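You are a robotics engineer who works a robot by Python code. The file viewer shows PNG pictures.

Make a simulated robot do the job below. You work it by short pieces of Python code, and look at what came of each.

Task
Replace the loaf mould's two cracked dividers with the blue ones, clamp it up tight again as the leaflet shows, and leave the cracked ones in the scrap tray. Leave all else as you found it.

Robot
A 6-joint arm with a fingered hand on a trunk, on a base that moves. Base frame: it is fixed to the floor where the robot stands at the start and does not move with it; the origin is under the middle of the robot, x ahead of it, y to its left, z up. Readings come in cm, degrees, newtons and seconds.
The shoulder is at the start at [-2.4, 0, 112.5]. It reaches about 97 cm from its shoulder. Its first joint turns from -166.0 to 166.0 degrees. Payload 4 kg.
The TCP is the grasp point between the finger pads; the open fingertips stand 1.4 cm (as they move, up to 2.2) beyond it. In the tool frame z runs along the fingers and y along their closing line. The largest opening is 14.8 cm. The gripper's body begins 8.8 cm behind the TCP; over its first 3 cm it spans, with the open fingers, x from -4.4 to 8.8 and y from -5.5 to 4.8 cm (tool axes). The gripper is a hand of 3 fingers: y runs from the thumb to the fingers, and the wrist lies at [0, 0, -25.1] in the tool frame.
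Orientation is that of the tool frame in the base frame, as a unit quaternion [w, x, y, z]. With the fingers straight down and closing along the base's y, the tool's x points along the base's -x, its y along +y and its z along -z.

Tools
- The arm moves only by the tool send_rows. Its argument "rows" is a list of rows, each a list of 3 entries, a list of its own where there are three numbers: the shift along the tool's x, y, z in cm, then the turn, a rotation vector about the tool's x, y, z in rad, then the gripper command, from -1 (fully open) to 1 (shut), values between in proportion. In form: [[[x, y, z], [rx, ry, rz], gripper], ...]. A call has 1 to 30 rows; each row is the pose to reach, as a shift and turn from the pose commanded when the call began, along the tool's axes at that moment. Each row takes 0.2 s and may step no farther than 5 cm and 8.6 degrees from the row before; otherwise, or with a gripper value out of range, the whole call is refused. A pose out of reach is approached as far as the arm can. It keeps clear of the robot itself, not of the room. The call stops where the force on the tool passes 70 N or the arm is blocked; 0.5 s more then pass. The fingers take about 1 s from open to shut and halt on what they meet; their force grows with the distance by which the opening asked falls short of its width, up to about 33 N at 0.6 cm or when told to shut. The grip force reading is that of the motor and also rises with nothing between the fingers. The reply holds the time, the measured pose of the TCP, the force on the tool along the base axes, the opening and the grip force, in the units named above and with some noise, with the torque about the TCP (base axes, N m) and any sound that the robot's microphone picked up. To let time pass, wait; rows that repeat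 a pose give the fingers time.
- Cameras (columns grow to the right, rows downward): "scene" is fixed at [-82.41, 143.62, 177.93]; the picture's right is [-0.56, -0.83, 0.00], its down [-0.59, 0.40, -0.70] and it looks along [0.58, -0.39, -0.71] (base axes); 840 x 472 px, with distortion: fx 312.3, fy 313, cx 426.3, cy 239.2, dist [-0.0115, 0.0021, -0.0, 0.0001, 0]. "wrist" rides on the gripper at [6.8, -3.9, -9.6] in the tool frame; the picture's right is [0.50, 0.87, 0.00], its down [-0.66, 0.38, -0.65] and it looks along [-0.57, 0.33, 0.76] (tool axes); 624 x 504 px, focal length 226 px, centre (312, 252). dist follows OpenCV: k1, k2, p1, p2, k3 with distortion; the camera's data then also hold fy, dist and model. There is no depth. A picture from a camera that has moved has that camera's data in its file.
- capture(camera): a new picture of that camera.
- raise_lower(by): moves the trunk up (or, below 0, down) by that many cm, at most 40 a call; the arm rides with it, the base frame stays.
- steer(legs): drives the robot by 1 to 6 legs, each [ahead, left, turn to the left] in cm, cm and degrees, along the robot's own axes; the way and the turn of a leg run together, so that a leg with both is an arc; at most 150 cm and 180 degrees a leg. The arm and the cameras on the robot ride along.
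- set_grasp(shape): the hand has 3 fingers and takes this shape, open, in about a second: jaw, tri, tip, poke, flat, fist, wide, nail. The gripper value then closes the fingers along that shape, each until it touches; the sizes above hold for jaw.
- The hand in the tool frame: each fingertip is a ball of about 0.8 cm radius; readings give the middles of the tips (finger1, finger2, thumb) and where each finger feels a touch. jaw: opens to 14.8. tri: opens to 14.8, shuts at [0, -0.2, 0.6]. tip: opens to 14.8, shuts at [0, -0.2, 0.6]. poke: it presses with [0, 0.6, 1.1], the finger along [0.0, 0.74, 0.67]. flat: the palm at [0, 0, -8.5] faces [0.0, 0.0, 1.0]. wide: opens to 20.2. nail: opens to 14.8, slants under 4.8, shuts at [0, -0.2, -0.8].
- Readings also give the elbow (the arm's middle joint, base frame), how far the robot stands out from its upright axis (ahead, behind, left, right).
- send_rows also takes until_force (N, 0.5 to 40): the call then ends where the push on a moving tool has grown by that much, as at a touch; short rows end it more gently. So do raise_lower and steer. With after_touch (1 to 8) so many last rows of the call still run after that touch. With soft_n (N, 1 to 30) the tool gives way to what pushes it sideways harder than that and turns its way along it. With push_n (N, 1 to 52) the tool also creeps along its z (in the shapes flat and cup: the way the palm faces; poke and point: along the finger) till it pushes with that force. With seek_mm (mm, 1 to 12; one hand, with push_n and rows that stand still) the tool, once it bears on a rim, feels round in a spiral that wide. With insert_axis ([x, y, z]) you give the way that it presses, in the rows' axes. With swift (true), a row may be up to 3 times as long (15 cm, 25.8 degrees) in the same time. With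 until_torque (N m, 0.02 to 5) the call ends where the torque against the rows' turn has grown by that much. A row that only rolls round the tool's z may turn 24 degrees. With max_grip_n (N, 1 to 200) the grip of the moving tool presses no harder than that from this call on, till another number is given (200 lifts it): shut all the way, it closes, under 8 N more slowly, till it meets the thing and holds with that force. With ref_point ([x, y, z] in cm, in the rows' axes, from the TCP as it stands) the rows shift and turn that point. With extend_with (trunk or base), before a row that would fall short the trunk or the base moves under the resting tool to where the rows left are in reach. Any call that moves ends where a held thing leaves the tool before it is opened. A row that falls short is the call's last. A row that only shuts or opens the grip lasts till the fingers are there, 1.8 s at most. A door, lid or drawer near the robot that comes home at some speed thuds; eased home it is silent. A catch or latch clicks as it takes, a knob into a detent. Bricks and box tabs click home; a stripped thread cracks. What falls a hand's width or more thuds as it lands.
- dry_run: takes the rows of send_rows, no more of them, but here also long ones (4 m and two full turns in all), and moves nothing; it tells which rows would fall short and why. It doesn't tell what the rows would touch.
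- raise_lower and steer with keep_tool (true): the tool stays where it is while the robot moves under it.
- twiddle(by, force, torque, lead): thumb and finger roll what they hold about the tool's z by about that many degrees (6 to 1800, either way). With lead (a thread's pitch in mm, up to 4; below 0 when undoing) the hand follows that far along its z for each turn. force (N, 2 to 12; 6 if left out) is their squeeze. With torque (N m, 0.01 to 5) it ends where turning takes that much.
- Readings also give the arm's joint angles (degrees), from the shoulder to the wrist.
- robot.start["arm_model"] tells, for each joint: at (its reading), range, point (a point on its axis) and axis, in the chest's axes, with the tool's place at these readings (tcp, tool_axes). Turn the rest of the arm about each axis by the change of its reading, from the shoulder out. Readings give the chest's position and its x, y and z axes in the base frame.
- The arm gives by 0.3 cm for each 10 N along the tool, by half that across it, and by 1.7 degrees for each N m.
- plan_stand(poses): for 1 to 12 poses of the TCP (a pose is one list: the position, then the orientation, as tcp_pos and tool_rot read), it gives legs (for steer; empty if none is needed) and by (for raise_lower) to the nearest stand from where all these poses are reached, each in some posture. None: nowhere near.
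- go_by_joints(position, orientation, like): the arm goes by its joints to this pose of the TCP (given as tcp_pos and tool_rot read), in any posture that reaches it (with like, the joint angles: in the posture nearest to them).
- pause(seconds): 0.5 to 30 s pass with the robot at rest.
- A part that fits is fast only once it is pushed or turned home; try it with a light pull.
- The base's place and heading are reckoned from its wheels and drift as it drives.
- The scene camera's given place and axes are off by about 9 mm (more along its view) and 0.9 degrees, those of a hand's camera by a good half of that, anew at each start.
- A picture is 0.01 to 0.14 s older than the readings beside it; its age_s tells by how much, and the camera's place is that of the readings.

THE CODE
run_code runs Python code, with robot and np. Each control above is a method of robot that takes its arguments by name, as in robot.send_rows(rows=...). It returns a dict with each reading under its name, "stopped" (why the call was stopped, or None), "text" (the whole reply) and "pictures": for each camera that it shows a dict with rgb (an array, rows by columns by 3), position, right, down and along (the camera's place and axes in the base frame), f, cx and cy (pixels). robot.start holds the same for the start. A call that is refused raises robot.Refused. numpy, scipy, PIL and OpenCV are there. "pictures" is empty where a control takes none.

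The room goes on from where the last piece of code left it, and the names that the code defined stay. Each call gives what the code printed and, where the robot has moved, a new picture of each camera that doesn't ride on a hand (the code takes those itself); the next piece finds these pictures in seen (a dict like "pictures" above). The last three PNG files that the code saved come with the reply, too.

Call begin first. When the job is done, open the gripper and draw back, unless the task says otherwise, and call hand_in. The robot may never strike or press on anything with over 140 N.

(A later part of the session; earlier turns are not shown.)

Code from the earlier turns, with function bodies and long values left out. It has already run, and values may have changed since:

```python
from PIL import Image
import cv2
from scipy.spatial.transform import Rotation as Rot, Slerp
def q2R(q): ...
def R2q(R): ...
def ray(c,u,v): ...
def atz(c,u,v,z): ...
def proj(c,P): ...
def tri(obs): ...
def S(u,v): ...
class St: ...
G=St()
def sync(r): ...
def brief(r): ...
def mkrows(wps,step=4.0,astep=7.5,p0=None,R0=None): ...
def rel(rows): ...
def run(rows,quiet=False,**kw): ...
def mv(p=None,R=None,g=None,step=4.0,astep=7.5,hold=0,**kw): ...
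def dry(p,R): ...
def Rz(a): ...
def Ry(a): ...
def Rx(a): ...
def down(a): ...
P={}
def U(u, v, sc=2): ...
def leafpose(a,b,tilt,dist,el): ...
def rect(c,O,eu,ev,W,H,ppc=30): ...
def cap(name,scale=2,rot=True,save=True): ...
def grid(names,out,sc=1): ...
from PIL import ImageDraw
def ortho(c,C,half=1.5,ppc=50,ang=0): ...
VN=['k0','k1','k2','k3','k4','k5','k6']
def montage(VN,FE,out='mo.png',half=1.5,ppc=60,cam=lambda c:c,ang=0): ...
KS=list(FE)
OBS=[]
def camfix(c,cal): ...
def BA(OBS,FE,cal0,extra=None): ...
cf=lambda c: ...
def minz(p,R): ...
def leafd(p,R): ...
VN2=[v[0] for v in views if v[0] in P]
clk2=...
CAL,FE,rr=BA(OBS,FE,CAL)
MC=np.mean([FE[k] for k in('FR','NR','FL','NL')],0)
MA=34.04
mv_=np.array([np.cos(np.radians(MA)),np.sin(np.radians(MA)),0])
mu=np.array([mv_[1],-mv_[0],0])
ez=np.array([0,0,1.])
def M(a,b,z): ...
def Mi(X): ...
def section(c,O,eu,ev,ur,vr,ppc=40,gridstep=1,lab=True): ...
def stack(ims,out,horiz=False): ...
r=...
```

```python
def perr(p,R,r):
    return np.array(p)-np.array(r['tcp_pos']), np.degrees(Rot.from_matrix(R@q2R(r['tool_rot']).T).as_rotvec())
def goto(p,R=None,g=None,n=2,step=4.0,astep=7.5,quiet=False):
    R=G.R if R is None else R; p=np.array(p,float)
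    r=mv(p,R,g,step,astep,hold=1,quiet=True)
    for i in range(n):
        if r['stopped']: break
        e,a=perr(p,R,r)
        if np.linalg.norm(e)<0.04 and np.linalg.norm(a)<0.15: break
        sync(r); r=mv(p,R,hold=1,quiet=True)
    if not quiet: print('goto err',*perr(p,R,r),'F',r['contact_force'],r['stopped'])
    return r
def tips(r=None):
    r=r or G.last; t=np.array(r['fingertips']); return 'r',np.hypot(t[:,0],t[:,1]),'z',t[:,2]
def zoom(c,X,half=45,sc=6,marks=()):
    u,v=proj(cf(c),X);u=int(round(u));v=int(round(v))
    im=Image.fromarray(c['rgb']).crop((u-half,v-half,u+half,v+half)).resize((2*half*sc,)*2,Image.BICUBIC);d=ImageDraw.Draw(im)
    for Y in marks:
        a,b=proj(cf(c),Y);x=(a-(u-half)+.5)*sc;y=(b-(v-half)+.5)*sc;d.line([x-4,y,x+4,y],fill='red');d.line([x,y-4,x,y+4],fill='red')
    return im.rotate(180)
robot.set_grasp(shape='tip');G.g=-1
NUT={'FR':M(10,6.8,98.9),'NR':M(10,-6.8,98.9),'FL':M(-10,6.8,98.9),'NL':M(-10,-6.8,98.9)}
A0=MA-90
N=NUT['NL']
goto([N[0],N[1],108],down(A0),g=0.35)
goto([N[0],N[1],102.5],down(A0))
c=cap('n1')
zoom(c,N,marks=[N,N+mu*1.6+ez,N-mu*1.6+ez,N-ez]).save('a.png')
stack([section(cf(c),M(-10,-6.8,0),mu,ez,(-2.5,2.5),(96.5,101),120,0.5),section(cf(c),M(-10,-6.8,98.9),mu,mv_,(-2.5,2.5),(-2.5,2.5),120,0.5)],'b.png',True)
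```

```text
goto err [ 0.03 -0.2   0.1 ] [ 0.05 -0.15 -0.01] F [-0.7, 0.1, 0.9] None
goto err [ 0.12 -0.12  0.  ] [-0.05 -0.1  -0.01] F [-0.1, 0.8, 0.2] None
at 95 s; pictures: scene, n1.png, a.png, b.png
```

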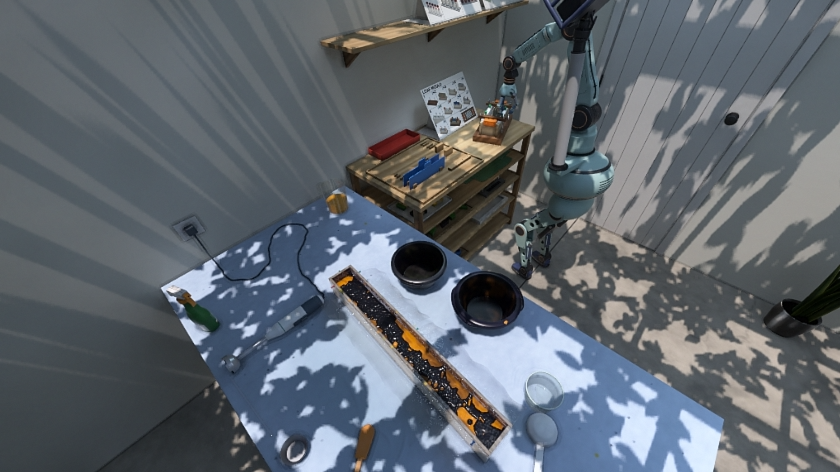

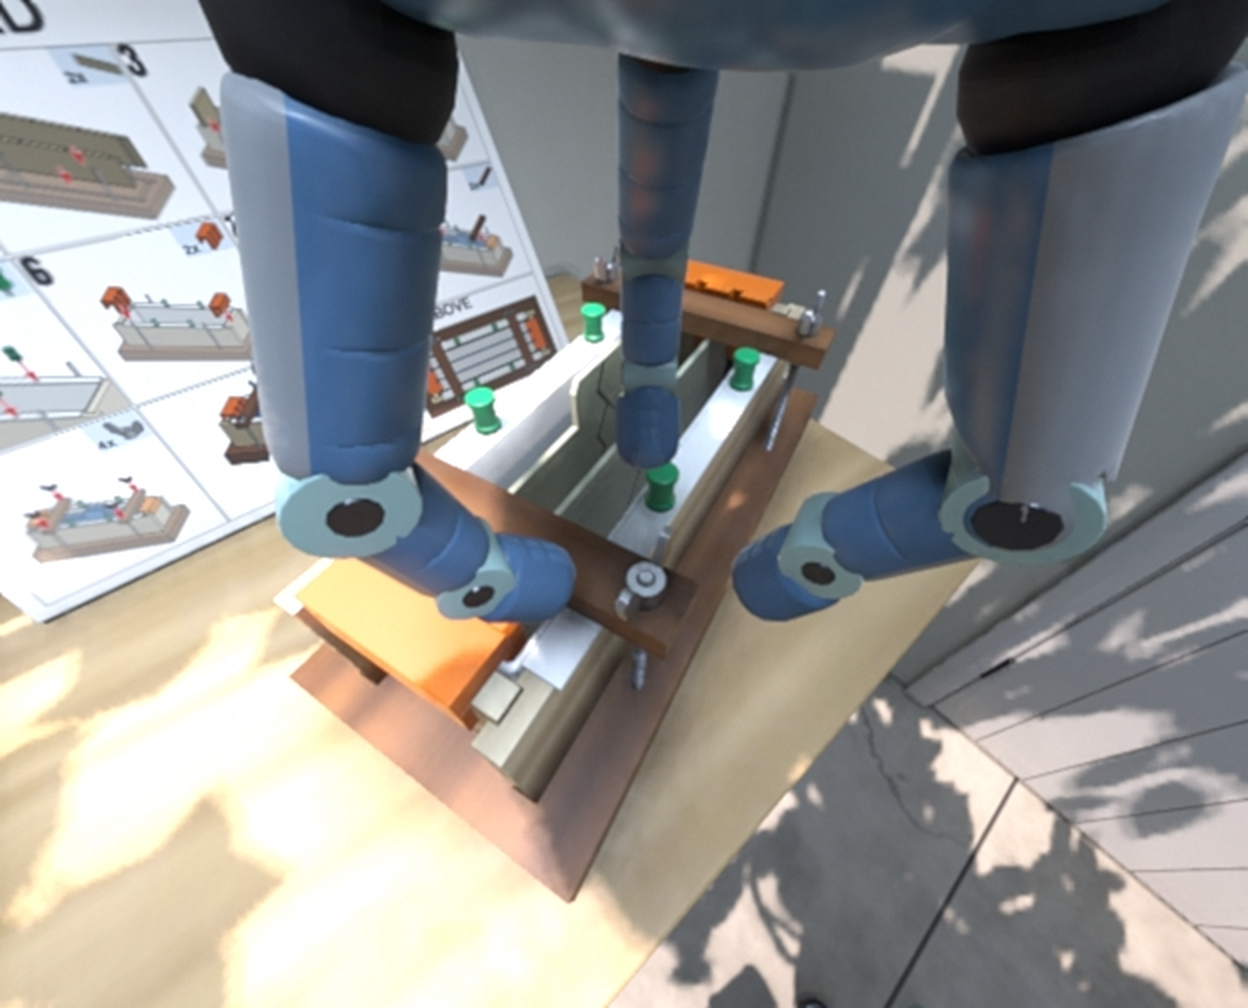

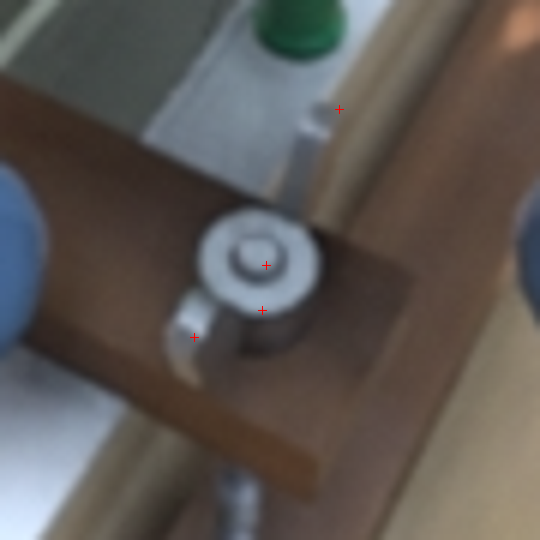

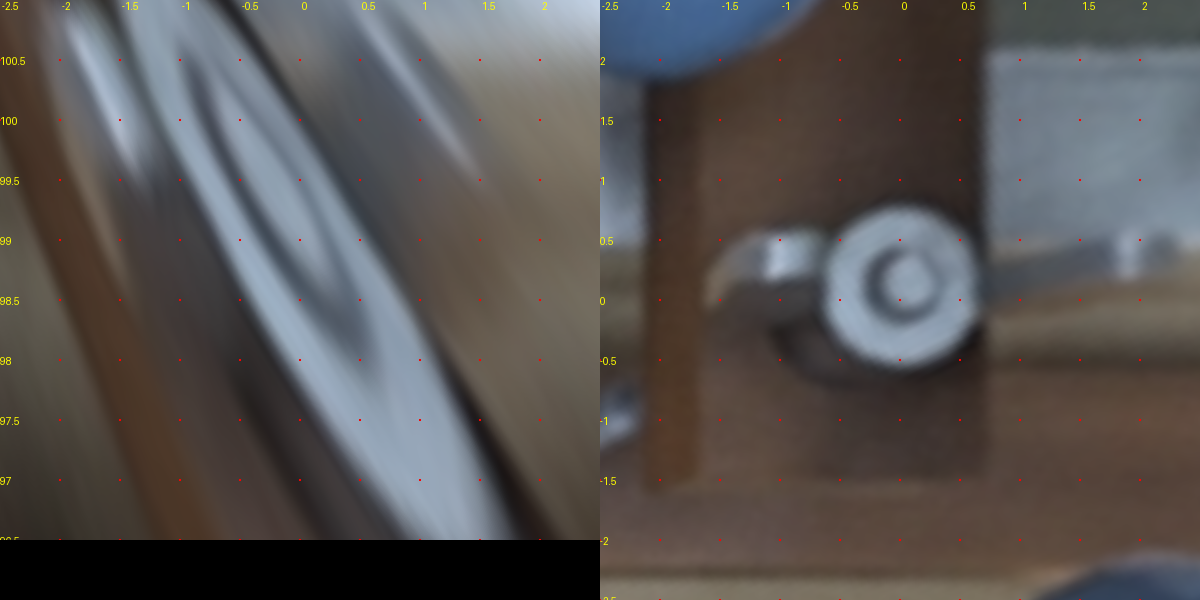

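```python
def gray(c): return cv2.cvtColor(c['rgb'],cv2.COLOR_RGB2GRAY).astype(np.float32)
def shift(c0,c1,X,half=22):
    u,v=np.round(proj(cf(c0),X)).astype(int)
    a=gray(c0)[v-half:v+half,u-half:u+half]
    W=np.array([[1,0,u-half],[0,1,v-half]],np.float32)
    _,W=cv2.findTransformECC(a,gray(c1),W,cv2.MOTION_TRANSLATION,(3,100,1e-5),None,3)
    return W[:,2]-[u-half,v-half]
c0=P['n1'];p0=G.p.copy()
uv0=proj(cf(c0),N)
for d in ([0,0,0],[0,0,0],[.3,0,0],[0,0,0],[0,.3,0],[0,0,0],[0,0,1],[0,0,0],[-.1,0,0],[0,0,0]):
    r=mv(p0+d,hold=1,quiet=True); a=np.array(r['tcp_pos'])-p0-d
    c=cap('tmp',save=False)
    sh=shift(c0,c,N); 
    print(d,'read-cmd',a,c['tp']-p0-d,'pred px',proj(cf(c),N)-uv0,'true px',sh, r['tool_rot'])
```

```text
[0, 0, 0] read-cmd [-0.11  0.1   0.  ] [-0.11  0.1   0.  ] pred px [0.02 0.  ] true px [ 0.06 -0.05] [-0.001, 0.469, 0.883, 0.0]
[0, 0, 0] read-cmd [-0.11  0.1   0.  ] [-0.11  0.1   0.  ] pred px [0.02 0.  ] true px [ 0.05 -0.03] [-0.001, 0.469, 0.883, 0.0]
[0.3, 0, 0] read-cmd [-0.03  0.17 -0.02] [-0.04  0.17 -0.01] pred px [-0.6  -6.42] true px [-2.69 -4.44] [-0.001, 0.469, 0.883, 0.0]
[0, 0, 0] read-cmd [0.04 0.17 0.01] [0.04 0.17 0.01] pred px [-1.49 -1.19] true px [-1.34 -1.48] [-0.001, 0.469, 0.883, 0.0]
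[0, 0.3, 0] read-cmd [-0.02  0.13  0.05] [-0.02  0.13  0.05] pred px [-6.47  2.71] true px [-5.7   1.24] [-0.001, 0.469, 0.883, 0.0]
[0, 0, 0] read-cmd [ 0.15  0.18 -0.06] [ 0.15  0.19 -0.06] pred px [-1.14 -0.86] true px [-1.34 -1.6 ] [-0.001, 0.469, 0.883, 0.0]
[0, 0, 1] read-cmd [-0.05  0.39  0.09] [-0.02  0.4   0.06] pred px [-2.03 -6.78] true px [-3.33 -7.59] [-0.001, 0.469, 0.883, 0.0]
[0, 0, 0] read-cmd [-0.01  0.35  0.11] [-0.04  0.35  0.13] pred px [-0.61 -1.54] true px [-2.33 -1.32] [-0.001, 0.469, 0.883, 0.0]
[-0.1, 0, 0] read-cmd [0.15 0.2  0.11] [0.15 0.2  0.11] pred px [-2.37  0.85] true px [-2.42 -0.06] [-0.001, 0.469, 0.883, 0.0]
[0, 0, 0] read-cmd [0.17 0.15 0.15] [0.17 0.16 0.15] pred px [-2.18 -1.95] true px [-2.09 -3.45] [-0.001, 0.469, 0.883, 0.0]
at 105 s; pictures: scene
```

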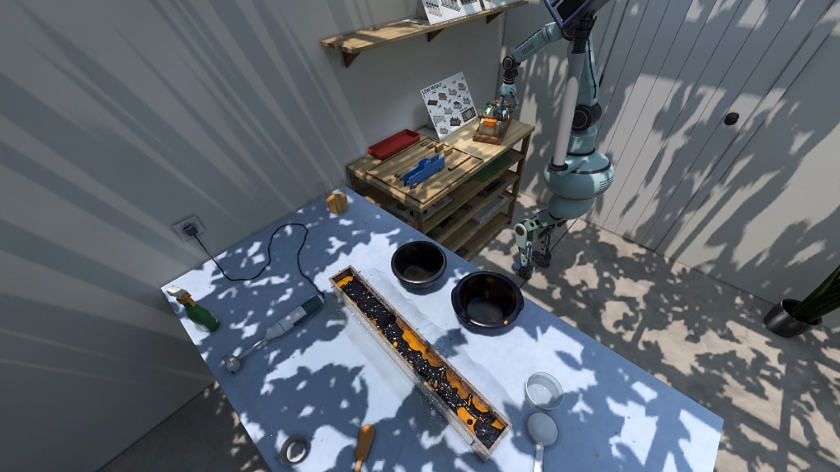

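```python
from scipy.ndimage import map_coordinates
from scipy.optimize import minimize
def samp(c,X):
    m=proj(c,X); im=c['rgb'].astype(np.float32)
    return np.stack([map_coordinates(im[...,k],[m[...,1],m[...,0]],order=1,mode='nearest') for k in range(3)],-1)
def circle(c,C,rad=0.65,search=0.5,ex=np.array([1.,0,0]),ey=np.array([0,1.,0]),dr=0.09,inner=0.27):
    c=cf(c);th=np.linspace(0,2*np.pi,40,endpoint=False);E=np.cos(th)[:,None]*ex+np.sin(th)[:,None]*ey
    def sc(D):
        Cc=np.array(C)+D[:,0,None]*ex+D[:,1,None]*ey
        a=samp(c,Cc[:,None]+E*(rad-dr));b=samp(c,Cc[:,None]+E*(rad+dr))
        s_=np.sqrt(np.linalg.norm(a-b,axis=-1)+1).mean(1)
        if inner:
            m=samp(c,Cc[:,None]+E*(rad-0.2)).mean(-1); g=samp(c,Cc[:,None]+E*inner).mean(-1)
            s_=s_+0.5*(np.sign(m-g)*np.sqrt(abs(m-g))).mean(1)-0.3*np.sqrt(m.std(1))
        return s_
    best=np.zeros(2)
    for S_,st in ((search,0.05),(0.06,0.01)):
        t=np.arange(-S_,S_+1e-6,st);D=best+np.stack(np.meshgrid(t,t),-1).reshape(-1,2);s_=sc(D);best=D[s_.argmax()]
    return np.array(C)+best[0]*ex+best[1]*ey,s_.max()
def toolR(c):
    Rc=np.stack([c['right'],c['down'],c['along']],1); return Rc@RCT.T
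# camera axes in the tool frame (nominal), from many pictures
RCT=Rot.from_matrix([q2R(P[n]['tq']).T@np.stack([P[n]['right'],P[n]['down'],P[n]['along']],1) for n in VN[1:]+VN2]).mean().as_matrix()
CP0=np.mean([q2R(P[n]['tq']).T@(P[n]['position']-P[n]['tp']) for n in VN[1:]+VN2],0);print(RCT,CP0)
def intool(c,X): return toolR(c).T@(np.array(X)-c['tp'])
goto([N[0],N[1],101.8],down(A0),n=1)
c=cap('n2',save=False);H,s_=circle(c,N);print(H-N,s_,intool(c,H))
ims=[zoom(c,N,marks=[H])]
sync(G.last); r=mv([H[0],H[1],99.55],down(A0),step=1,until_force=4)
c=cap('n3',save=False);H,s_=circle(c,N);print(H-N,s_,intool(c,H))
ims.append(zoom(c,N,marks=[H]));stack(ims,'a.png',True)
```

```text
[[ 0.5  -0.66 -0.57]
 [ 0.87  0.38  0.33]
 [-0.   -0.65  0.76]] [ 6.8  -3.92 -9.57]
goto err [-0.01  0.02  0.07] [-0.05 -0.1  -0.01] F [-0.1, -0.6, 0.2] None
[-0.03 -0.03  0.  ] 14.278191 [ 0.01 -0.04  2.85]
t 107.9 pos [41.18, 6.99, 99.52] F [-0.2, 0.2, -0.2] T [0.02, 0.0, -0.03] w 4.89 ff 0.1 stop None
[-0.05  0.15  0.  ] 10.069851 [ 0.13 -0.    0.63]
at 108 s; pictures: scene, a.png
```

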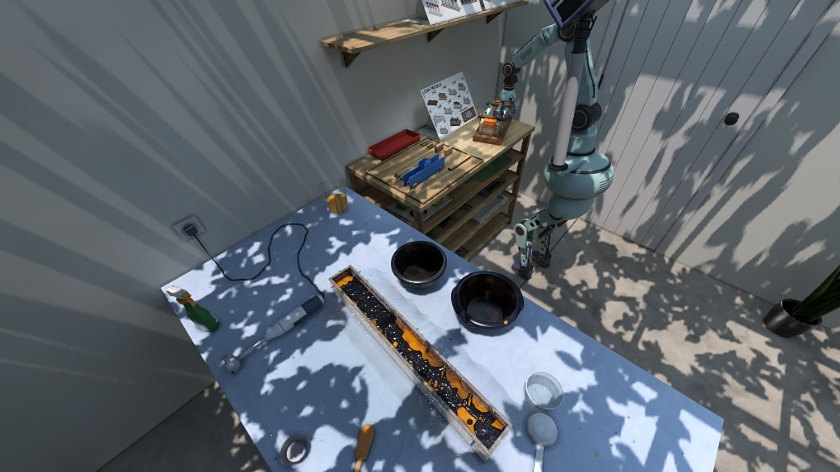

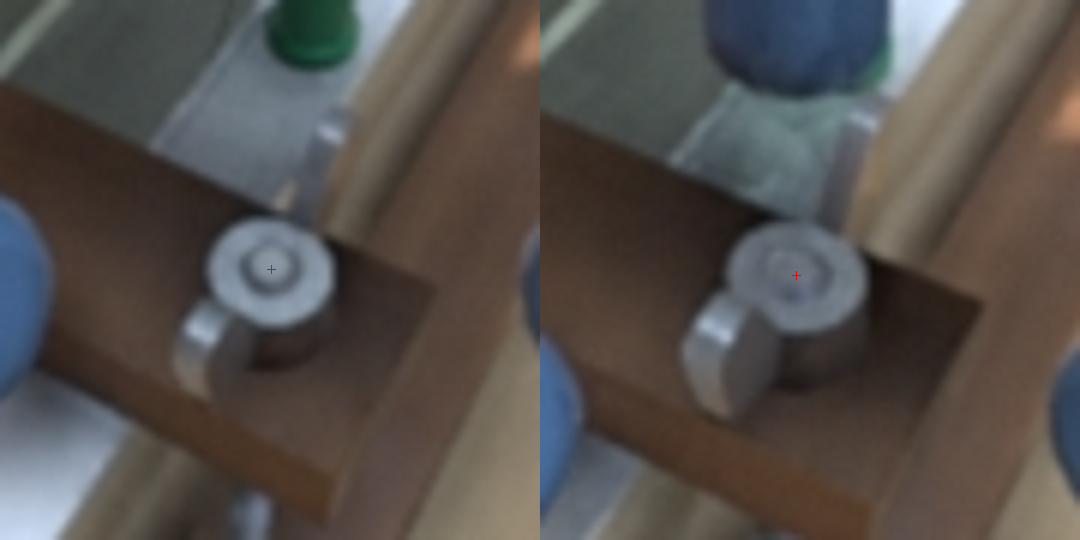

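```python
r=mv(g=1.0,hold=3,max_grip_n=8)
print(r['text'])
c=cap('n4',save=False);H,s_=circle(c,N);print(H-N,s_,intool(c,H));print(G.last['text'])
zoom(c,N,half=70,marks=[H]).save('a.png')
```

```text
t 111.2 pos [41.28, 6.85, 99.54] F [0.5, 2.7, -0.4] T [0.03, -0.01, 0.03] w 1.3 ff 8.0 stop None
   | touch: [[0.8, 0.28, 0.51], [-1.01, 0.17, 0.42], [0.06, -0.64, 0.71]]
clock: 111.2
tcp_pos: [41.28, 6.85, 99.54]
tool_rot: [0.003, 0.472, 0.882, 0.003]
contact_force: [0.5, 2.7, -0.4]
mean force: [0.38, 0.44, 0.02]
torque: [0.03, -0.01, 0.03]
grip_width: 1.3
finger_force: 8.0
shape: tip
fingertips: [[1.02, 0.8, 0.53], [-1.01, 0.79, 0.37], [-0.06, -1.08, 0.49]]
touch: [[0.8, 0.28, 0.51], [-1.01, 0.17, 0.42], [0.06, -0.64, 0.71]]
joint angles: [-9.4, 13.3, 0.0, 114.0, -1.6, 44.8, -23.3]
elbow: [14.3, 2.19, 146.21]
joints allow a turn about the tool's z of: [190.0, -150.0]
trunk travel left (down, up): [-27.5, 4.2]
robot x, y, heading: [0.22, -0.07, 0.1]
stands out: [46.9, 27.7, 33.9, 26.0]
chest position: [-5.34, 0.03, 113.09]
chest axes: [[0.9914, 0.0, -0.1312], [0.0, 1.0, -0.0002], [0.1312, 0.0002, 0.9914]]
[0.27 0.18 0.  ] 4.8431745 [0.18 0.28 0.65]
clock: 111.7
tcp_pos: [41.31, 6.85, 99.55]
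tool_rot: [0.003, 0.473, 0.881, 0.003]
contact_force: [1.9, 1.8, 1.0]
mean force: [1.15, 1.69, 0.4]
torque: [-0.02, 0.02, -0.02]
grip_width: 1.29
finger_force: 8.0
shape: tip
fingertips: [[0.95, 0.62, 0.47], [-1.01, 0.79, 0.37], [-0.06, -1.08, 0.49]]
touch: [[0.88, 0.18, 0.54], [-0.95, 0.25, 0.42], [0.07, -0.63, 0.69]]
joint angles: [-9.4, 13.3, 0.0, 114.0, -1.6, 44.8, -23.3]
elbow: [14.3, 2.19, 146.21]
trunk travel left (down, up): [-27.5, 4.2]
robot x, y, heading: [0.22, -0.07, 0.1]
stands out: [46.8, 27.7, 33.9, 26.0]
chest position: [-5.33, 0.03, 113.09]
chest axes: [[0.9914, 0.0, -0.1312], [0.0, 1.0, -0.0002], [0.1312, 0.0002, 0.9914]]
at 112 s; pictures: scene, a.png
```

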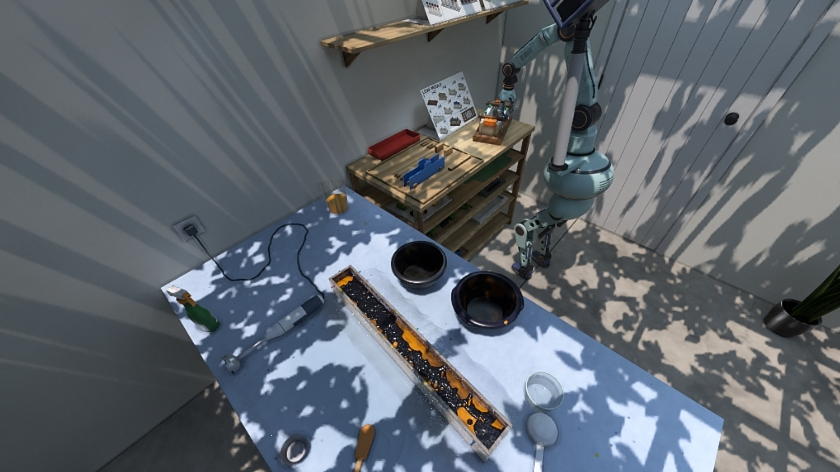

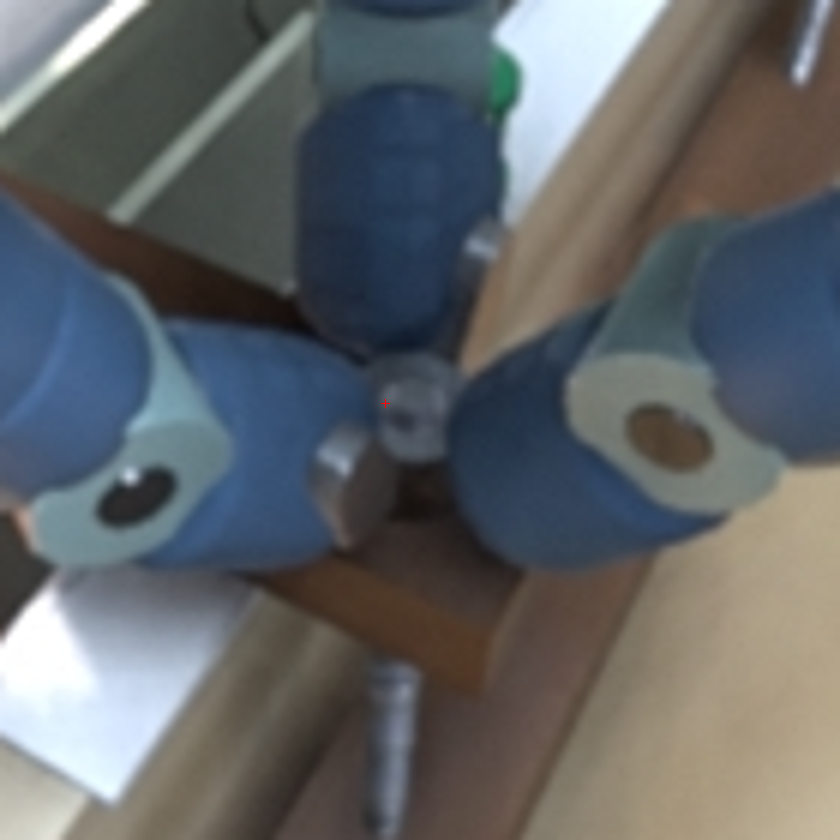

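```python
def rep(r,tag=''):
    R=q2R(r['tool_rot']);yaw=np.degrees(np.arctan2(-R[1,0],-R[0,0]))
    print(tag,'pos',r['tcp_pos'],'yaw %.1f'%yaw,'F',r.get('mean force',r['contact_force']),'T',r['torque'],'w',r['grip_width'],'ff',r['finger_force'],'touch',r.get('touch'),r['stopped'] or '',[l for l in r['text'].split('\n') if 'sound' in l or 'hear' in l] or '')
r=mv(g=1.0,hold=2,max_grip_n=20,quiet=True);rep(r)
a=A0
for i in range(6):
    a+=5
    r=mv(R=down(a),astep=2.5,hold=2,quiet=True,until_torque=0.7);rep(r,a)
    if r['stopped']: break
c=cap('n5',save=False);zoom(c,N,half=70).save('a.png')
```

```text
pos [41.26, 7.02, 99.8] yaw -56.3 F [2.27, 2.13, 2.29] T [0.0, -0.02, 0.01] w 1.12 ff 20.0 touch [[0.45, 0.45, 0.92], [-0.42, 0.35, 0.79], [-0.01, -0.64, 0.94]]  
-50.96 pos [41.25, 7.06, 99.81] yaw -51.5 F [1.29, 3.1, 5.56] T [-0.02, 0.01, -0.02] w 1.09 ff 19.7 touch [[0.4, 0.34, 0.92], [-0.44, 0.44, 0.89], [0.07, -0.59, 1.01]]  
-45.96 pos [41.31, 7.12, 99.74] yaw -46.4 F [0.82, 3.08, 7.86] T [0.02, -0.03, -0.04] w 1.09 ff 19.6 touch [[0.4, 0.43, 0.97], [-0.43, 0.39, 0.95], [0.1, -0.57, 1.02]]  
-40.96 pos [41.3, 7.13, 99.75] yaw -41.2 F [1.41, 3.02, 5.57] T [-0.03, 0.0, -0.08] w 1.08 ff 20.1 touch [[0.36, 0.44, 1.01], [-0.4, 0.4, 0.86], [0.12, -0.67, 1.04]]  
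-35.96 pos [41.29, 7.14, 99.75] yaw -36.6 F [0.89, 2.66, 7.5] T [-0.02, 0.01, -0.03] w 1.08 ff 19.8 touch [[0.38, 0.44, 0.92], [-0.4, 0.44, 0.92], [0.13, -0.61, 1.05]]  
-30.96 pos [41.29, 7.15, 99.75] yaw -31.3 F [1.21, 2.77, 8.07] T [0.04, -0.03, -0.04] w 1.08 ff 19.9 touch [[0.41, 0.31, 0.94], [-0.37, 0.42, 0.88], [0.13, -0.61, 1.01]]  
-25.96 pos [41.28, 7.15, 99.75] yaw -26.5 F [1.63, 2.07, 7.78] T [-0.04, 0.0, -0.04] w 1.08 ff 20.0 touch [[0.31, 0.19, 1.03], [-0.41, 0.41, 0.84], [0.14, -0.67, 0.95]]
at 119 s; pictures: scene, a.png
```

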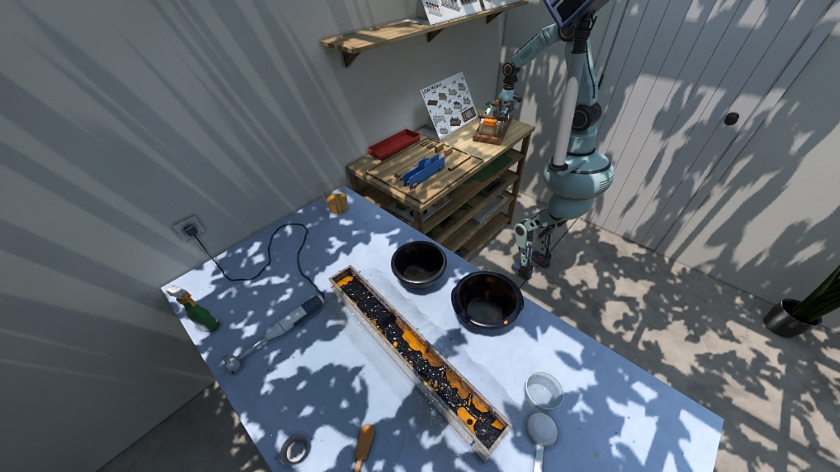

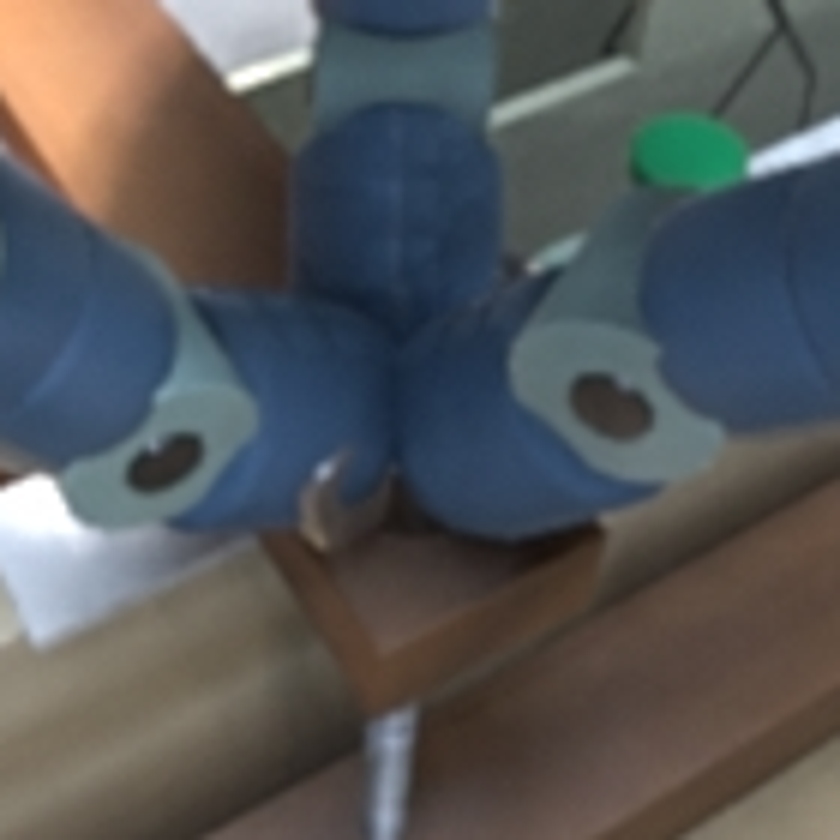

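```python
PHI={'NL':A0+30,'NR':A0,'FL':A0,'FR':A0}
r=mv(g=0.4,hold=2,quiet=True);rep(r)
c=cap('n6',save=False);sync(G.last);H,s_=circle(c,N);print(H-N,s_,intool(c,H))
ims=[zoom(c,N,marks=[H,H+Rz(30)@mu*1.4+ez,H-Rz(30)@mu*1.4+ez])]
# yaw at which finger lies along the bar
r=mv([N[0],N[1],99.8],down(A0-60),hold=1,quiet=True);rep(r)
r=mv([N[0],N[1],98.9],step=0.1,until_force=2.5,quiet=True);rep(r);print(r['fingertips'])
r=mv(G.p+[0,0,0.6],hold=1,quiet=True);rep(r)
c=cap('n7',save=False);sync(G.last);H,s_=circle(c,N);print(H-N,s_,intool(c,H))
ims.append(zoom(c,N,marks=[H,H+Rz(30)@mu*1.4+ez,H-Rz(30)@mu*1.4+ez]));stack(ims,'a.png',True)
```

```text
pos [41.28, 7.15, 99.76] yaw -26.4 F [0.5, 0.59, -0.08] T [0.0, 0.01, -0.03] w 4.57 ff 0.1 touch None  
[0.09 0.1  0.  ] 6.948334 [-0.02 -0.07  0.86]
 pos [41.07, 6.88, 99.59] yaw -116.1 F [0.0, 0.7, 0.0] T [0.01, -0.03, -0.01] w 4.57 ff 0.0 touch None  
t 125.2 pos [41.11, 6.97, 99.58] F [0.4, 0.4, 0.5] T [0.01, 0.0, -0.03] w 4.57 ff 0.0 stop stopped in row 3: the force on the tool changed by as much as was asked; the commanded pose now lies on the row's line, as far along as the tool got
   | touch: [[2.57, 1.25, 1.44], -, -]
 pos [41.11, 6.97, 99.58] yaw -116.0 F [0.4, 0.4, 0.5] T [0.01, 0.0, -0.03] w 4.57 ff 0.0 touch [[2.57, 1.25, 1.44], None, None] stopped in row 3: the force on the tool changed by as much as was asked; the commanded pose now lies on the row's line, as far along as the tool got 
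[[2.53, 1.5, 0.62], [-2.6, 1.46, 0.47], [-0.06, -3.02, 0.63]]
 pos [41.03, 6.94, 100.08] yaw -115.9 F [-1.2, -0.5, -0.5] T [-0.03, 0.02, -0.02] w 4.56 ff 0.1 touch None  
[ 0.03 -0.07  0.  ] 10.715036 [0.05 0.15 1.18]
at 126 s; pictures: scene, a.png
```

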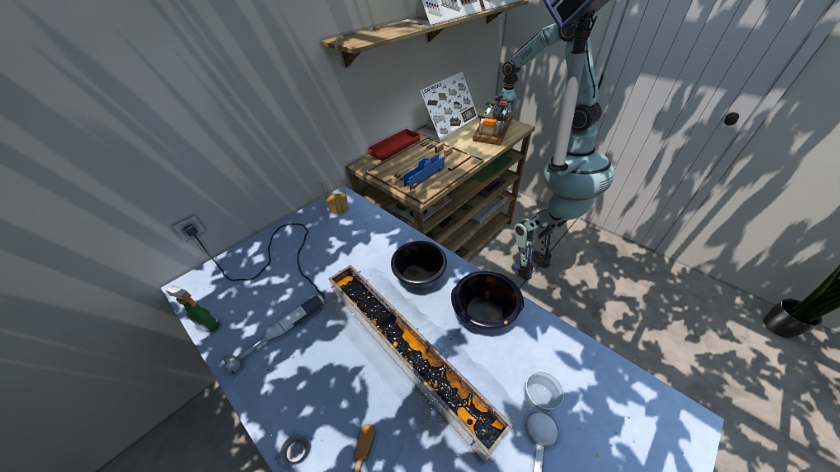

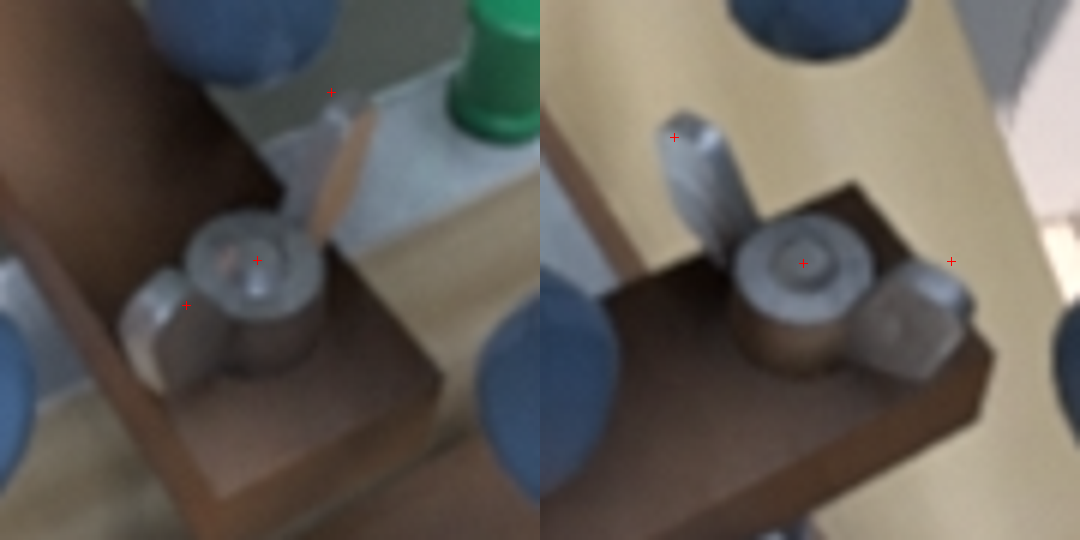

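```python
def roll(p,a0,a1,dz=0,g=None,astep=20,hold=0,off=None,**kw):
    g=G.g if g is None else g
    n=max(1,int(np.ceil(abs(a1-a0)/astep)))
    rows=[(np.array(p,float)+[0,0,dz*i/n],down(a0+(a1-a0)*i/n),g) for i in range(1,n+1)]
    rows+=[rows[-1]]*hold
    # continuous rotation vectors are not needed: each row is an absolute turn from the start
    return run(rows,quiet=True,**kw)
def yaw(R=None):
    R=G.R if R is None else R
    a=np.degrees(np.arctan2(-R[1,0],-R[0,0]))
    return a
def yawu(r=None):
    r=r or G.last; j=r['joint angles']; a=yaw(q2R(r['tool_rot'])); ref=-90-j[0]-j[6]
    return a+360*np.round((ref-a)/360)
r=roll([N[0],N[1],100.0],yawu(),-214,astep=8,hold=1);rep(r)
c=cap('n8',save=False);sync(G.last);H,s_=circle(c,N);print(H-N,s_,intool(c,H))
r=mv([H[0],H[1],99.62],down(-214),hold=1,quiet=True)
r=mv(g=1,hold=2,quiet=True,max_grip_n=8);rep(r)
for a in (-120,-27,66):
    try: r=roll(G.p,yawu(),a,dz=0.025,hold=2)
    except robot.Refused as e: print(e); r=roll(G.p,yawu(),a,dz=0.025,astep=8,hold=2)
    rep(r,a)
c=cap('n9',save=False);ims=[zoom(c,N)]
r=mv(g=0.4,hold=1,quiet=True);rep(r)
c=cap('n10',save=False);sync(G.last);H,s_=circle(c,N);print(H-N,s_,intool(c,H))
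ims.append(zoom(c,N,marks=[H,N]));stack(ims,'a.png',True)
```

```text
pos [41.3, 6.9, 100.03] yaw 145.9 F [0.4, 0.0, 0.2] T [0.0, -0.02, 0.0] w 4.56 ff 0.0 touch None  
[-0.06 -0.01  0.  ] 9.4388275 [-0.19  0.05  1.14]
 pos [41.09, 6.89, 99.69] yaw 145.9 F [0.3, -0.58, 0.32] T [-0.02, 0.0, 0.01] w 0.9 ff 8.2 touch [[0.42, 0.32, 0.68], [-0.62, 0.17, 0.63], [0.03, -0.77, 0.73]]  
-120 pos [41.26, 7.0, 99.64] yaw -120.0 F [6.26, -1.03, 3.06] T [0.0, -0.06, -0.02] w 0.79 ff 7.9 touch [[0.6, 0.39, 0.74], [-0.47, 0.13, 0.83], [0.01, -0.71, 0.85]]  
-27 pos [41.19, 7.05, 99.8] yaw -26.9 F [5.15, 4.44, 2.89] T [0.08, -0.03, -0.03] w 0.8 ff 4.7 touch [[0.53, 0.41, 0.73], [-0.65, 0.25, 0.78], [0.04, -0.59, 0.86]]  
66 pos [41.03, 7.06, 99.85] yaw 66.1 F [0.01, 1.97, 2.55] T [0.02, -0.03, 0.02] w 0.79 ff 4.8 touch [[0.54, 0.3, 0.74], [-0.5, 0.22, 0.81], [0.08, -0.71, 0.77]]  
 pos [41.04, 7.02, 99.81] yaw 66.0 F [-0.08, 0.97, 1.08] T [0.01, -0.01, 0.02] w 4.55 ff 0.0 touch None  
[-0.03  0.22  0.  ] 7.1109047 [-0.2  -0.02  0.91]
at 140 s; pictures: scene, a.png
```

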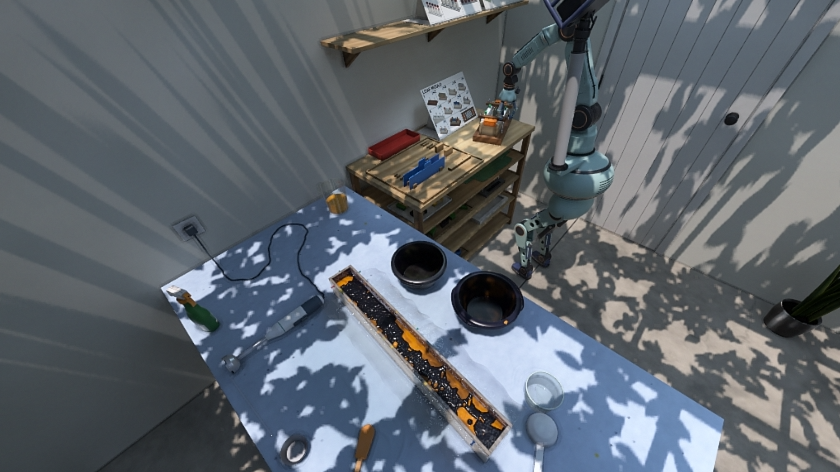

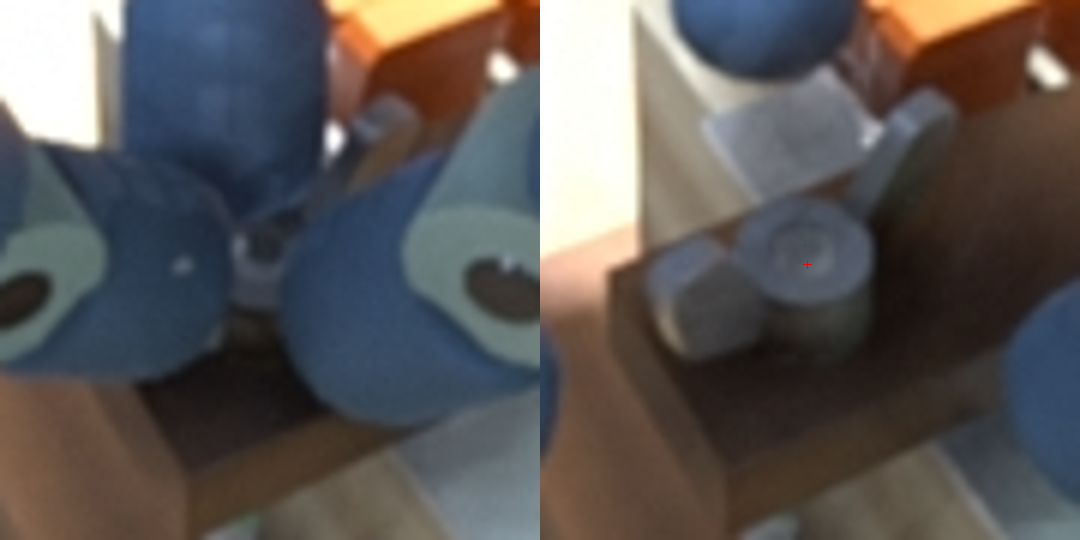

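```python
OFF=np.array([0,-0.1,0.])
def mf(r): return np.array(r.get('mean force',r['contact_force']))
def rollax(a0,a1,dz=0,g=None,astep=20,hold=0,**kw):
    g=G.g if g is None else g
    R0=G.R; A=G.p+R0@OFF
    n=max(1,int(np.ceil(abs(a1-a0)/astep)))
    rows=[]
    for i in range(1,n+1):
        R=Rz((a1-a0)*i/n)@R0
        rows.append((A-R@OFF+[0,0,dz*i/n],R,g))
    rows+=[rows[-1]]*hold
    return run(rows,quiet=True,**kw)
def hubz(c,N,z0,rng=0.5):
    # search along the stud's axis and a little sideways
    best=None
    for z in np.arange(z0-rng,z0+rng+.01,0.1):
        H,s_=circle(c,[N[0],N[1],z],search=0.05)
        if best is None or s_>best[1]: best=(H,s_)
    return best
def regrip(N,zh,a,gn=8,show=None):
    # hand is open; roll back to yaw a above the nut, centre, grip
    ztcp=max(99.62,zh+0.45)
    sync(G.last)
    A=np.array([N[0],N[1],ztcp])
    a0=yawu(); n=max(1,int(np.ceil(abs(a-a0)/20)))
    rows=[(G.p+[0,0,0.3],G.R,G.g)]+[(G.p+[0,0,0.3],down(a0+(a-a0)*i/n),G.g) for i in range(1,n+1)]
    rows+=[(A-down(a)@OFF,down(a),G.g)]*2
    r=run(rows,quiet=True)
    c=cap('rg',save=False);sync(G.last)
    H,s_=circle(c,[N[0],N[1],zh],search=0.4);t=intool(c,H)
    if show is not None: show.append(zoom(c,H,half=35,sc=4,marks=[H]))
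    print('  hub',(H-N)[:2],'score %.1f'%s_,'tool',t)
    e=t[:2]-OFF[:2]
    if np.linalg.norm(e)>0.15 and s_>6:
        mv(G.p+G.R@[e[0],e[1],0],hold=1,quiet=True)
    r=mv(g=1,hold=2,quiet=True,max_grip_n=gn);rep(r,'  grip')
    return r
def pulltest(up=0.3):
    r=mv(G.p+[0,0,up],step=0.15,hold=3,quiet=True);rep(r,'  pull')
    return r
show=[]
r=regrip(N,99.05,-244,show=show)
r=rollax(-244,66,dz=0.13,hold=2);rep(r,'  turned')
r=pulltest()
```

```text
hub [0.03 0.03] score 9.9 tool [-0.16 -0.27  0.42]
  grip pos [41.2, 7.13, 99.48] yaw 116.2 F [0.93, -0.11, 1.54] T [0.01, -0.04, -0.02] w 1.89 ff 5.8 touch [[0.6, 0.5, 0.62], [-0.48, 0.22, 0.63], [-0.2, -1.7, 0.65]]  
  turned pos [41.16, 7.18, 99.54] yaw 66.2 F [-1.96, -2.5, 0.06] T [0.03, 0.04, -0.03] w 1.95 ff 7.9 touch [[0.62, 0.4, 0.51], [-0.44, 0.04, 0.45], [-0.45, -1.63, 0.55]]  
  pull pos [41.13, 7.1, 99.96] yaw 66.2 F [-1.87, -3.02, -4.39] T [0.03, 0.02, -0.05] w 1.8 ff 8.0 touch [[0.59, 0.48, 0.5], [-0.55, 0.17, 0.78], [-0.59, -1.65, 0.38]]
at 152 s; pictures: scene
```

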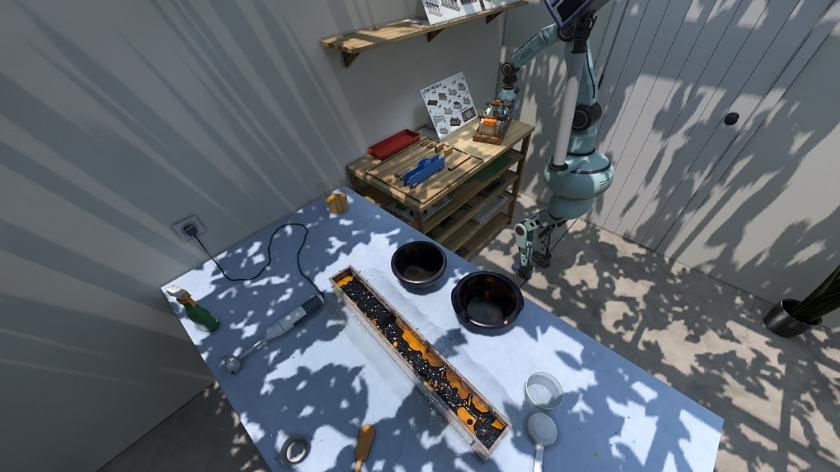

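```python
mv(G.p-[0,0,0.3],quiet=True)
r=mv(g=0.4,hold=1,quiet=True)
def wingview(c,H,ppc=90):
    # top-down section at wing-top height, tool x to the right
    a=yaw(toolR(c))
    im=section(cf(c),H+[0,0,1.0],Rz(a)[:,0],Rz(a)[:,1],(-2.5,2.5),(-2.5,2.5),ppc,0);d=ImageDraw.Draw(im);m=2.5*ppc
    for t in range(0,360,10):
        x,y=np.cos(np.radians(t)),-np.sin(np.radians(t));r0=1.9 if t%30 else 1.75
        d.line([m+x*r0*ppc,m+y*r0*ppc,m+x*2*ppc,m+y*2*ppc],fill='red')
    d.text((3,3),'yaw %.0f'%a,fill='yellow')
    return im
c1=cap('n11',save=False);sync(G.last);H1,s1=circle(c1,[N[0],N[1],99.2]);
r=roll(G.p,yawu(),-114,hold=1)
c2=cap('n12',save=False);sync(G.last);H2,s2=circle(c2,[N[0],N[1],99.2]);
X,e=tri([(cf(c1),*proj(cf(c1),H1)),(cf(c2),*proj(cf(c2),H2))]);print(H1-N,s1,H2-N,s2,X-N,e)
stack([stack([zoom(c1,X,marks=[H1]),zoom(c2,X,marks=[H2])],None,True),stack([wingview(c1,H1),wingview(c2,H2)],None,True)],'a.png')
```

```text
[-0.05 -0.07  0.3 ] 8.511153 [0.06 0.03 0.3 ] 9.7925825 [ 0.01 -0.02  0.24] [0.05 0.05]
at 158 s; pictures: scene, a.png
```

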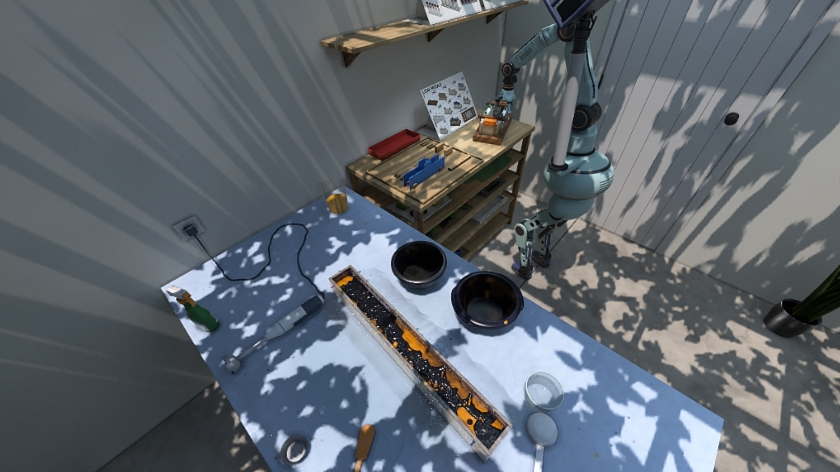

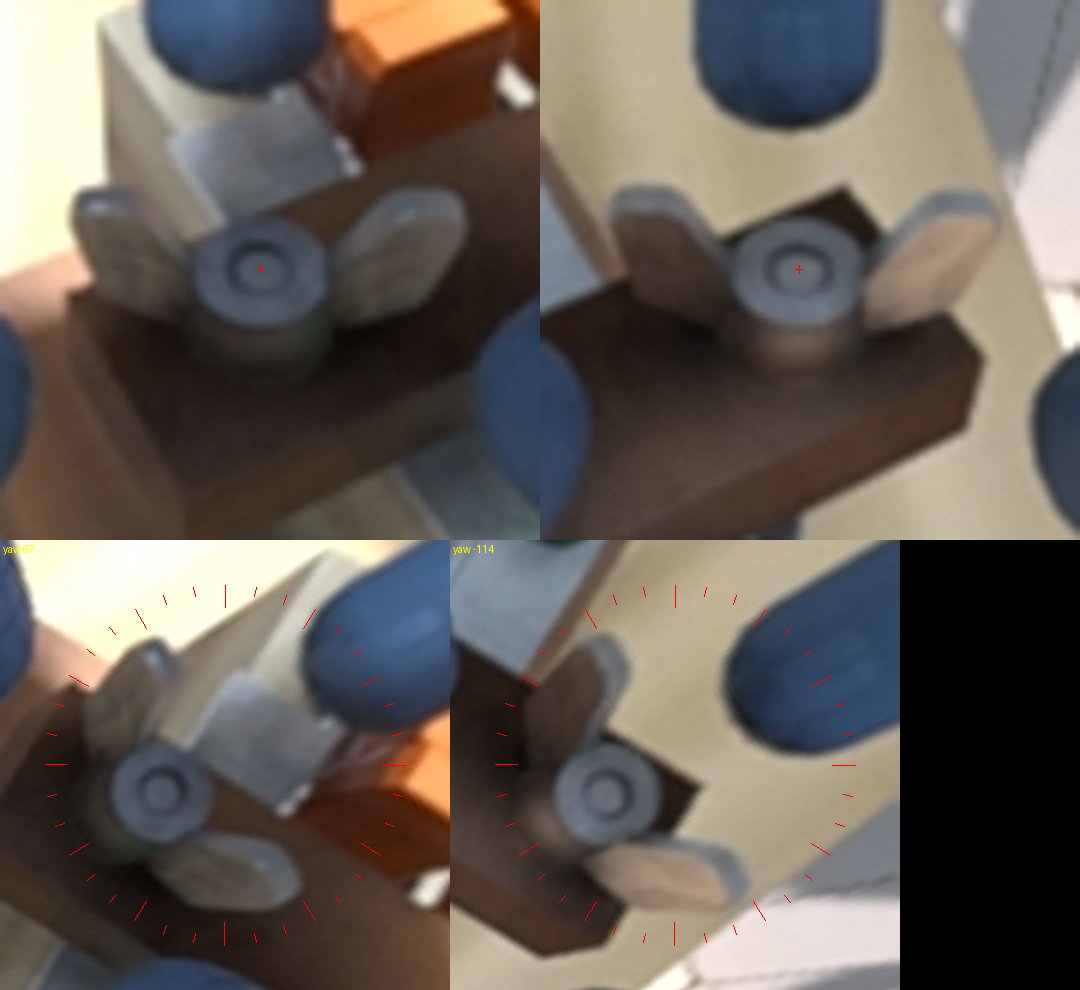

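```python
e=Rz(6)[:,0];nrm=np.cross(ez,e)
side=np.sign((cf(c2)['position']-H2)@nrm)
im=section(cf(c2),np.array([X[0],X[1],X[2]])+nrm*side*0.15,e,ez,(-2.2,2.2),(-1.5,1.7),200,0.25);im.save('a.png');print(side)
```

```text
1.0
at 158 s; pictures: a.png
```

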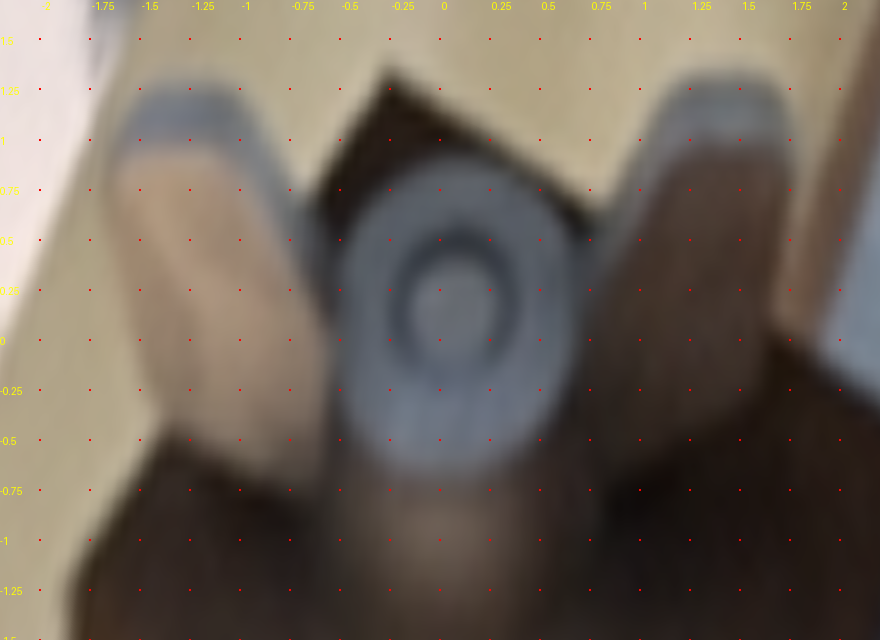

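```python
WP=np.array([(0.7,-0.7),(1.45,-0.4),(1.68,0.65),(1.6,0.9),(1.2,0.97),(1.05,0.8),(0.68,0.05)])
def sampuv(c,m):
    im=c['rgb'].astype(np.float32)
    return np.stack([map_coordinates(im[...,k],[m[...,1],m[...,0]],order=1,mode='nearest') for k in range(3)],-1)
def winghull(cc,H,phi,up=ez):
    e=Rz(phi)[:,0];n=np.cross(ez,e);out=[]
    for sg in(1,-1):
        X=np.concatenate([H+sg*WP[:,:1]*e+WP[:,1:]*up+t*n for t in(.15,-.15)])
        out.append(cv2.convexHull(proj(cc,X).astype(np.float32))[:,0])
    return out
def wingangle(c,H,cands=None):
    cc=cf(c);th=np.linspace(0,2*np.pi,24);E=np.stack([np.cos(th),np.sin(th),0*th],1)*0.75
    hub=cv2.convexHull(proj(cc,np.concatenate([H+E,H+E-0.8*ez])).astype(np.float32))
    cands=np.arange(0,180,2.) if cands is None else cands;sc=[]
    for phi in cands:
        pts=[];ns=[]
        for h in winghull(cc,H,phi):
            for a,b in zip(h,np.roll(h,-1,0)):
                L=np.linalg.norm(b-a)
                if L<1e-3: continue
                k=max(1,int(round(L/1.5)));t=(np.arange(k)+.5)/k
                for q in a+(b-a)*t[:,None]:
                    if cv2.pointPolygonTest(hub,(float(q[0]),float(q[1])),False)<0: pts.append(q);ns.append([(b-a)[1]/L,-(b-a)[0]/L])
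        pts=np.array(pts);ns=np.array(ns);ts=ns[:,::-1]*[1,-1]
        dn=np.linalg.norm(sampuv(c,pts+ns*1.2)-sampuv(c,pts-ns*1.2),axis=1);dt=np.linalg.norm(sampuv(c,pts+ts*1.2)-sampuv(c,pts-ts*1.2),axis=1)
        sc.append((np.sqrt(dn)-0.7*np.sqrt(dt)).mean())
    sc=np.array(sc);i=sc.argmax();far=abs((cands-cands[i]+90)%180-90)>15
    return cands[i],sc[i],sc[far].max() if far.any() else 0
def nutview(c,H,phi,half=35,sc=5):
    cc=cf(c);u,v=np.round(proj(cc,H)).astype(int)
    im=Image.fromarray(c['rgb']).crop((u-half,v-half,u+half,v+half)).resize((2*half*sc,)*2,Image.BICUBIC);d=ImageDraw.Draw(im)
    for h in winghull(cc,H,phi)+[proj(cc,H+np.stack([np.cos(np.arange(20)*np.pi/10),np.sin(np.arange(20)*np.pi/10),np.zeros(20)],1)*0.65)]:
        q=(h-[u-half,v-half]+.5)*sc
        for p_ in q: d.ellipse([p_[0]-1,p_[1]-1,p_[0]+1,p_[1]+1],fill='red')
    return im.rotate(180)
ims=[]
for n,z in [('n2',98.9),('n3',98.9),('n6',98.9),('n7',98.9),('n8',98.9),('n10',99.05),('rg',99.05),('n12',99.15)]:
    c=P[n];H,s_=circle(c,[N[0],N[1],z]);w_=wingangle(c,H);print(n,yaw(toolR(c)).round(),w_);ims.append(nutview(c,H,w_[0]))
stack([stack(ims[:4],None,True),stack(ims[4:],None,True)],'a.png')
```

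```text
n2 -56.0 (np.float64(122.0), np.float32(3.0552537), np.float32(1.7847575))
n3 -56.0 (np.float64(122.0), np.float32(3.5668578), np.float32(1.6619191))
n6 -26.0 (np.float64(144.0), np.float32(3.7755668), np.float32(1.6508029))
n7 -116.0 (np.float64(144.0), np.float32(4.214645), np.float32(1.6320349))
n8 146.0 (np.float64(144.0), np.float32(5.4929805), np.float32(3.3231037))
n10 66.0 (np.float64(44.0), np.float32(3.540167), np.float32(1.8789073))
rg 116.0 (np.float64(46.0), np.float32(5.44824), np.float32(2.1360805))
n12 -114.0 (np.float64(4.0), np.float32(4.926248), np.float32(1.6980647))
at 158 s; pictures: a.png
```

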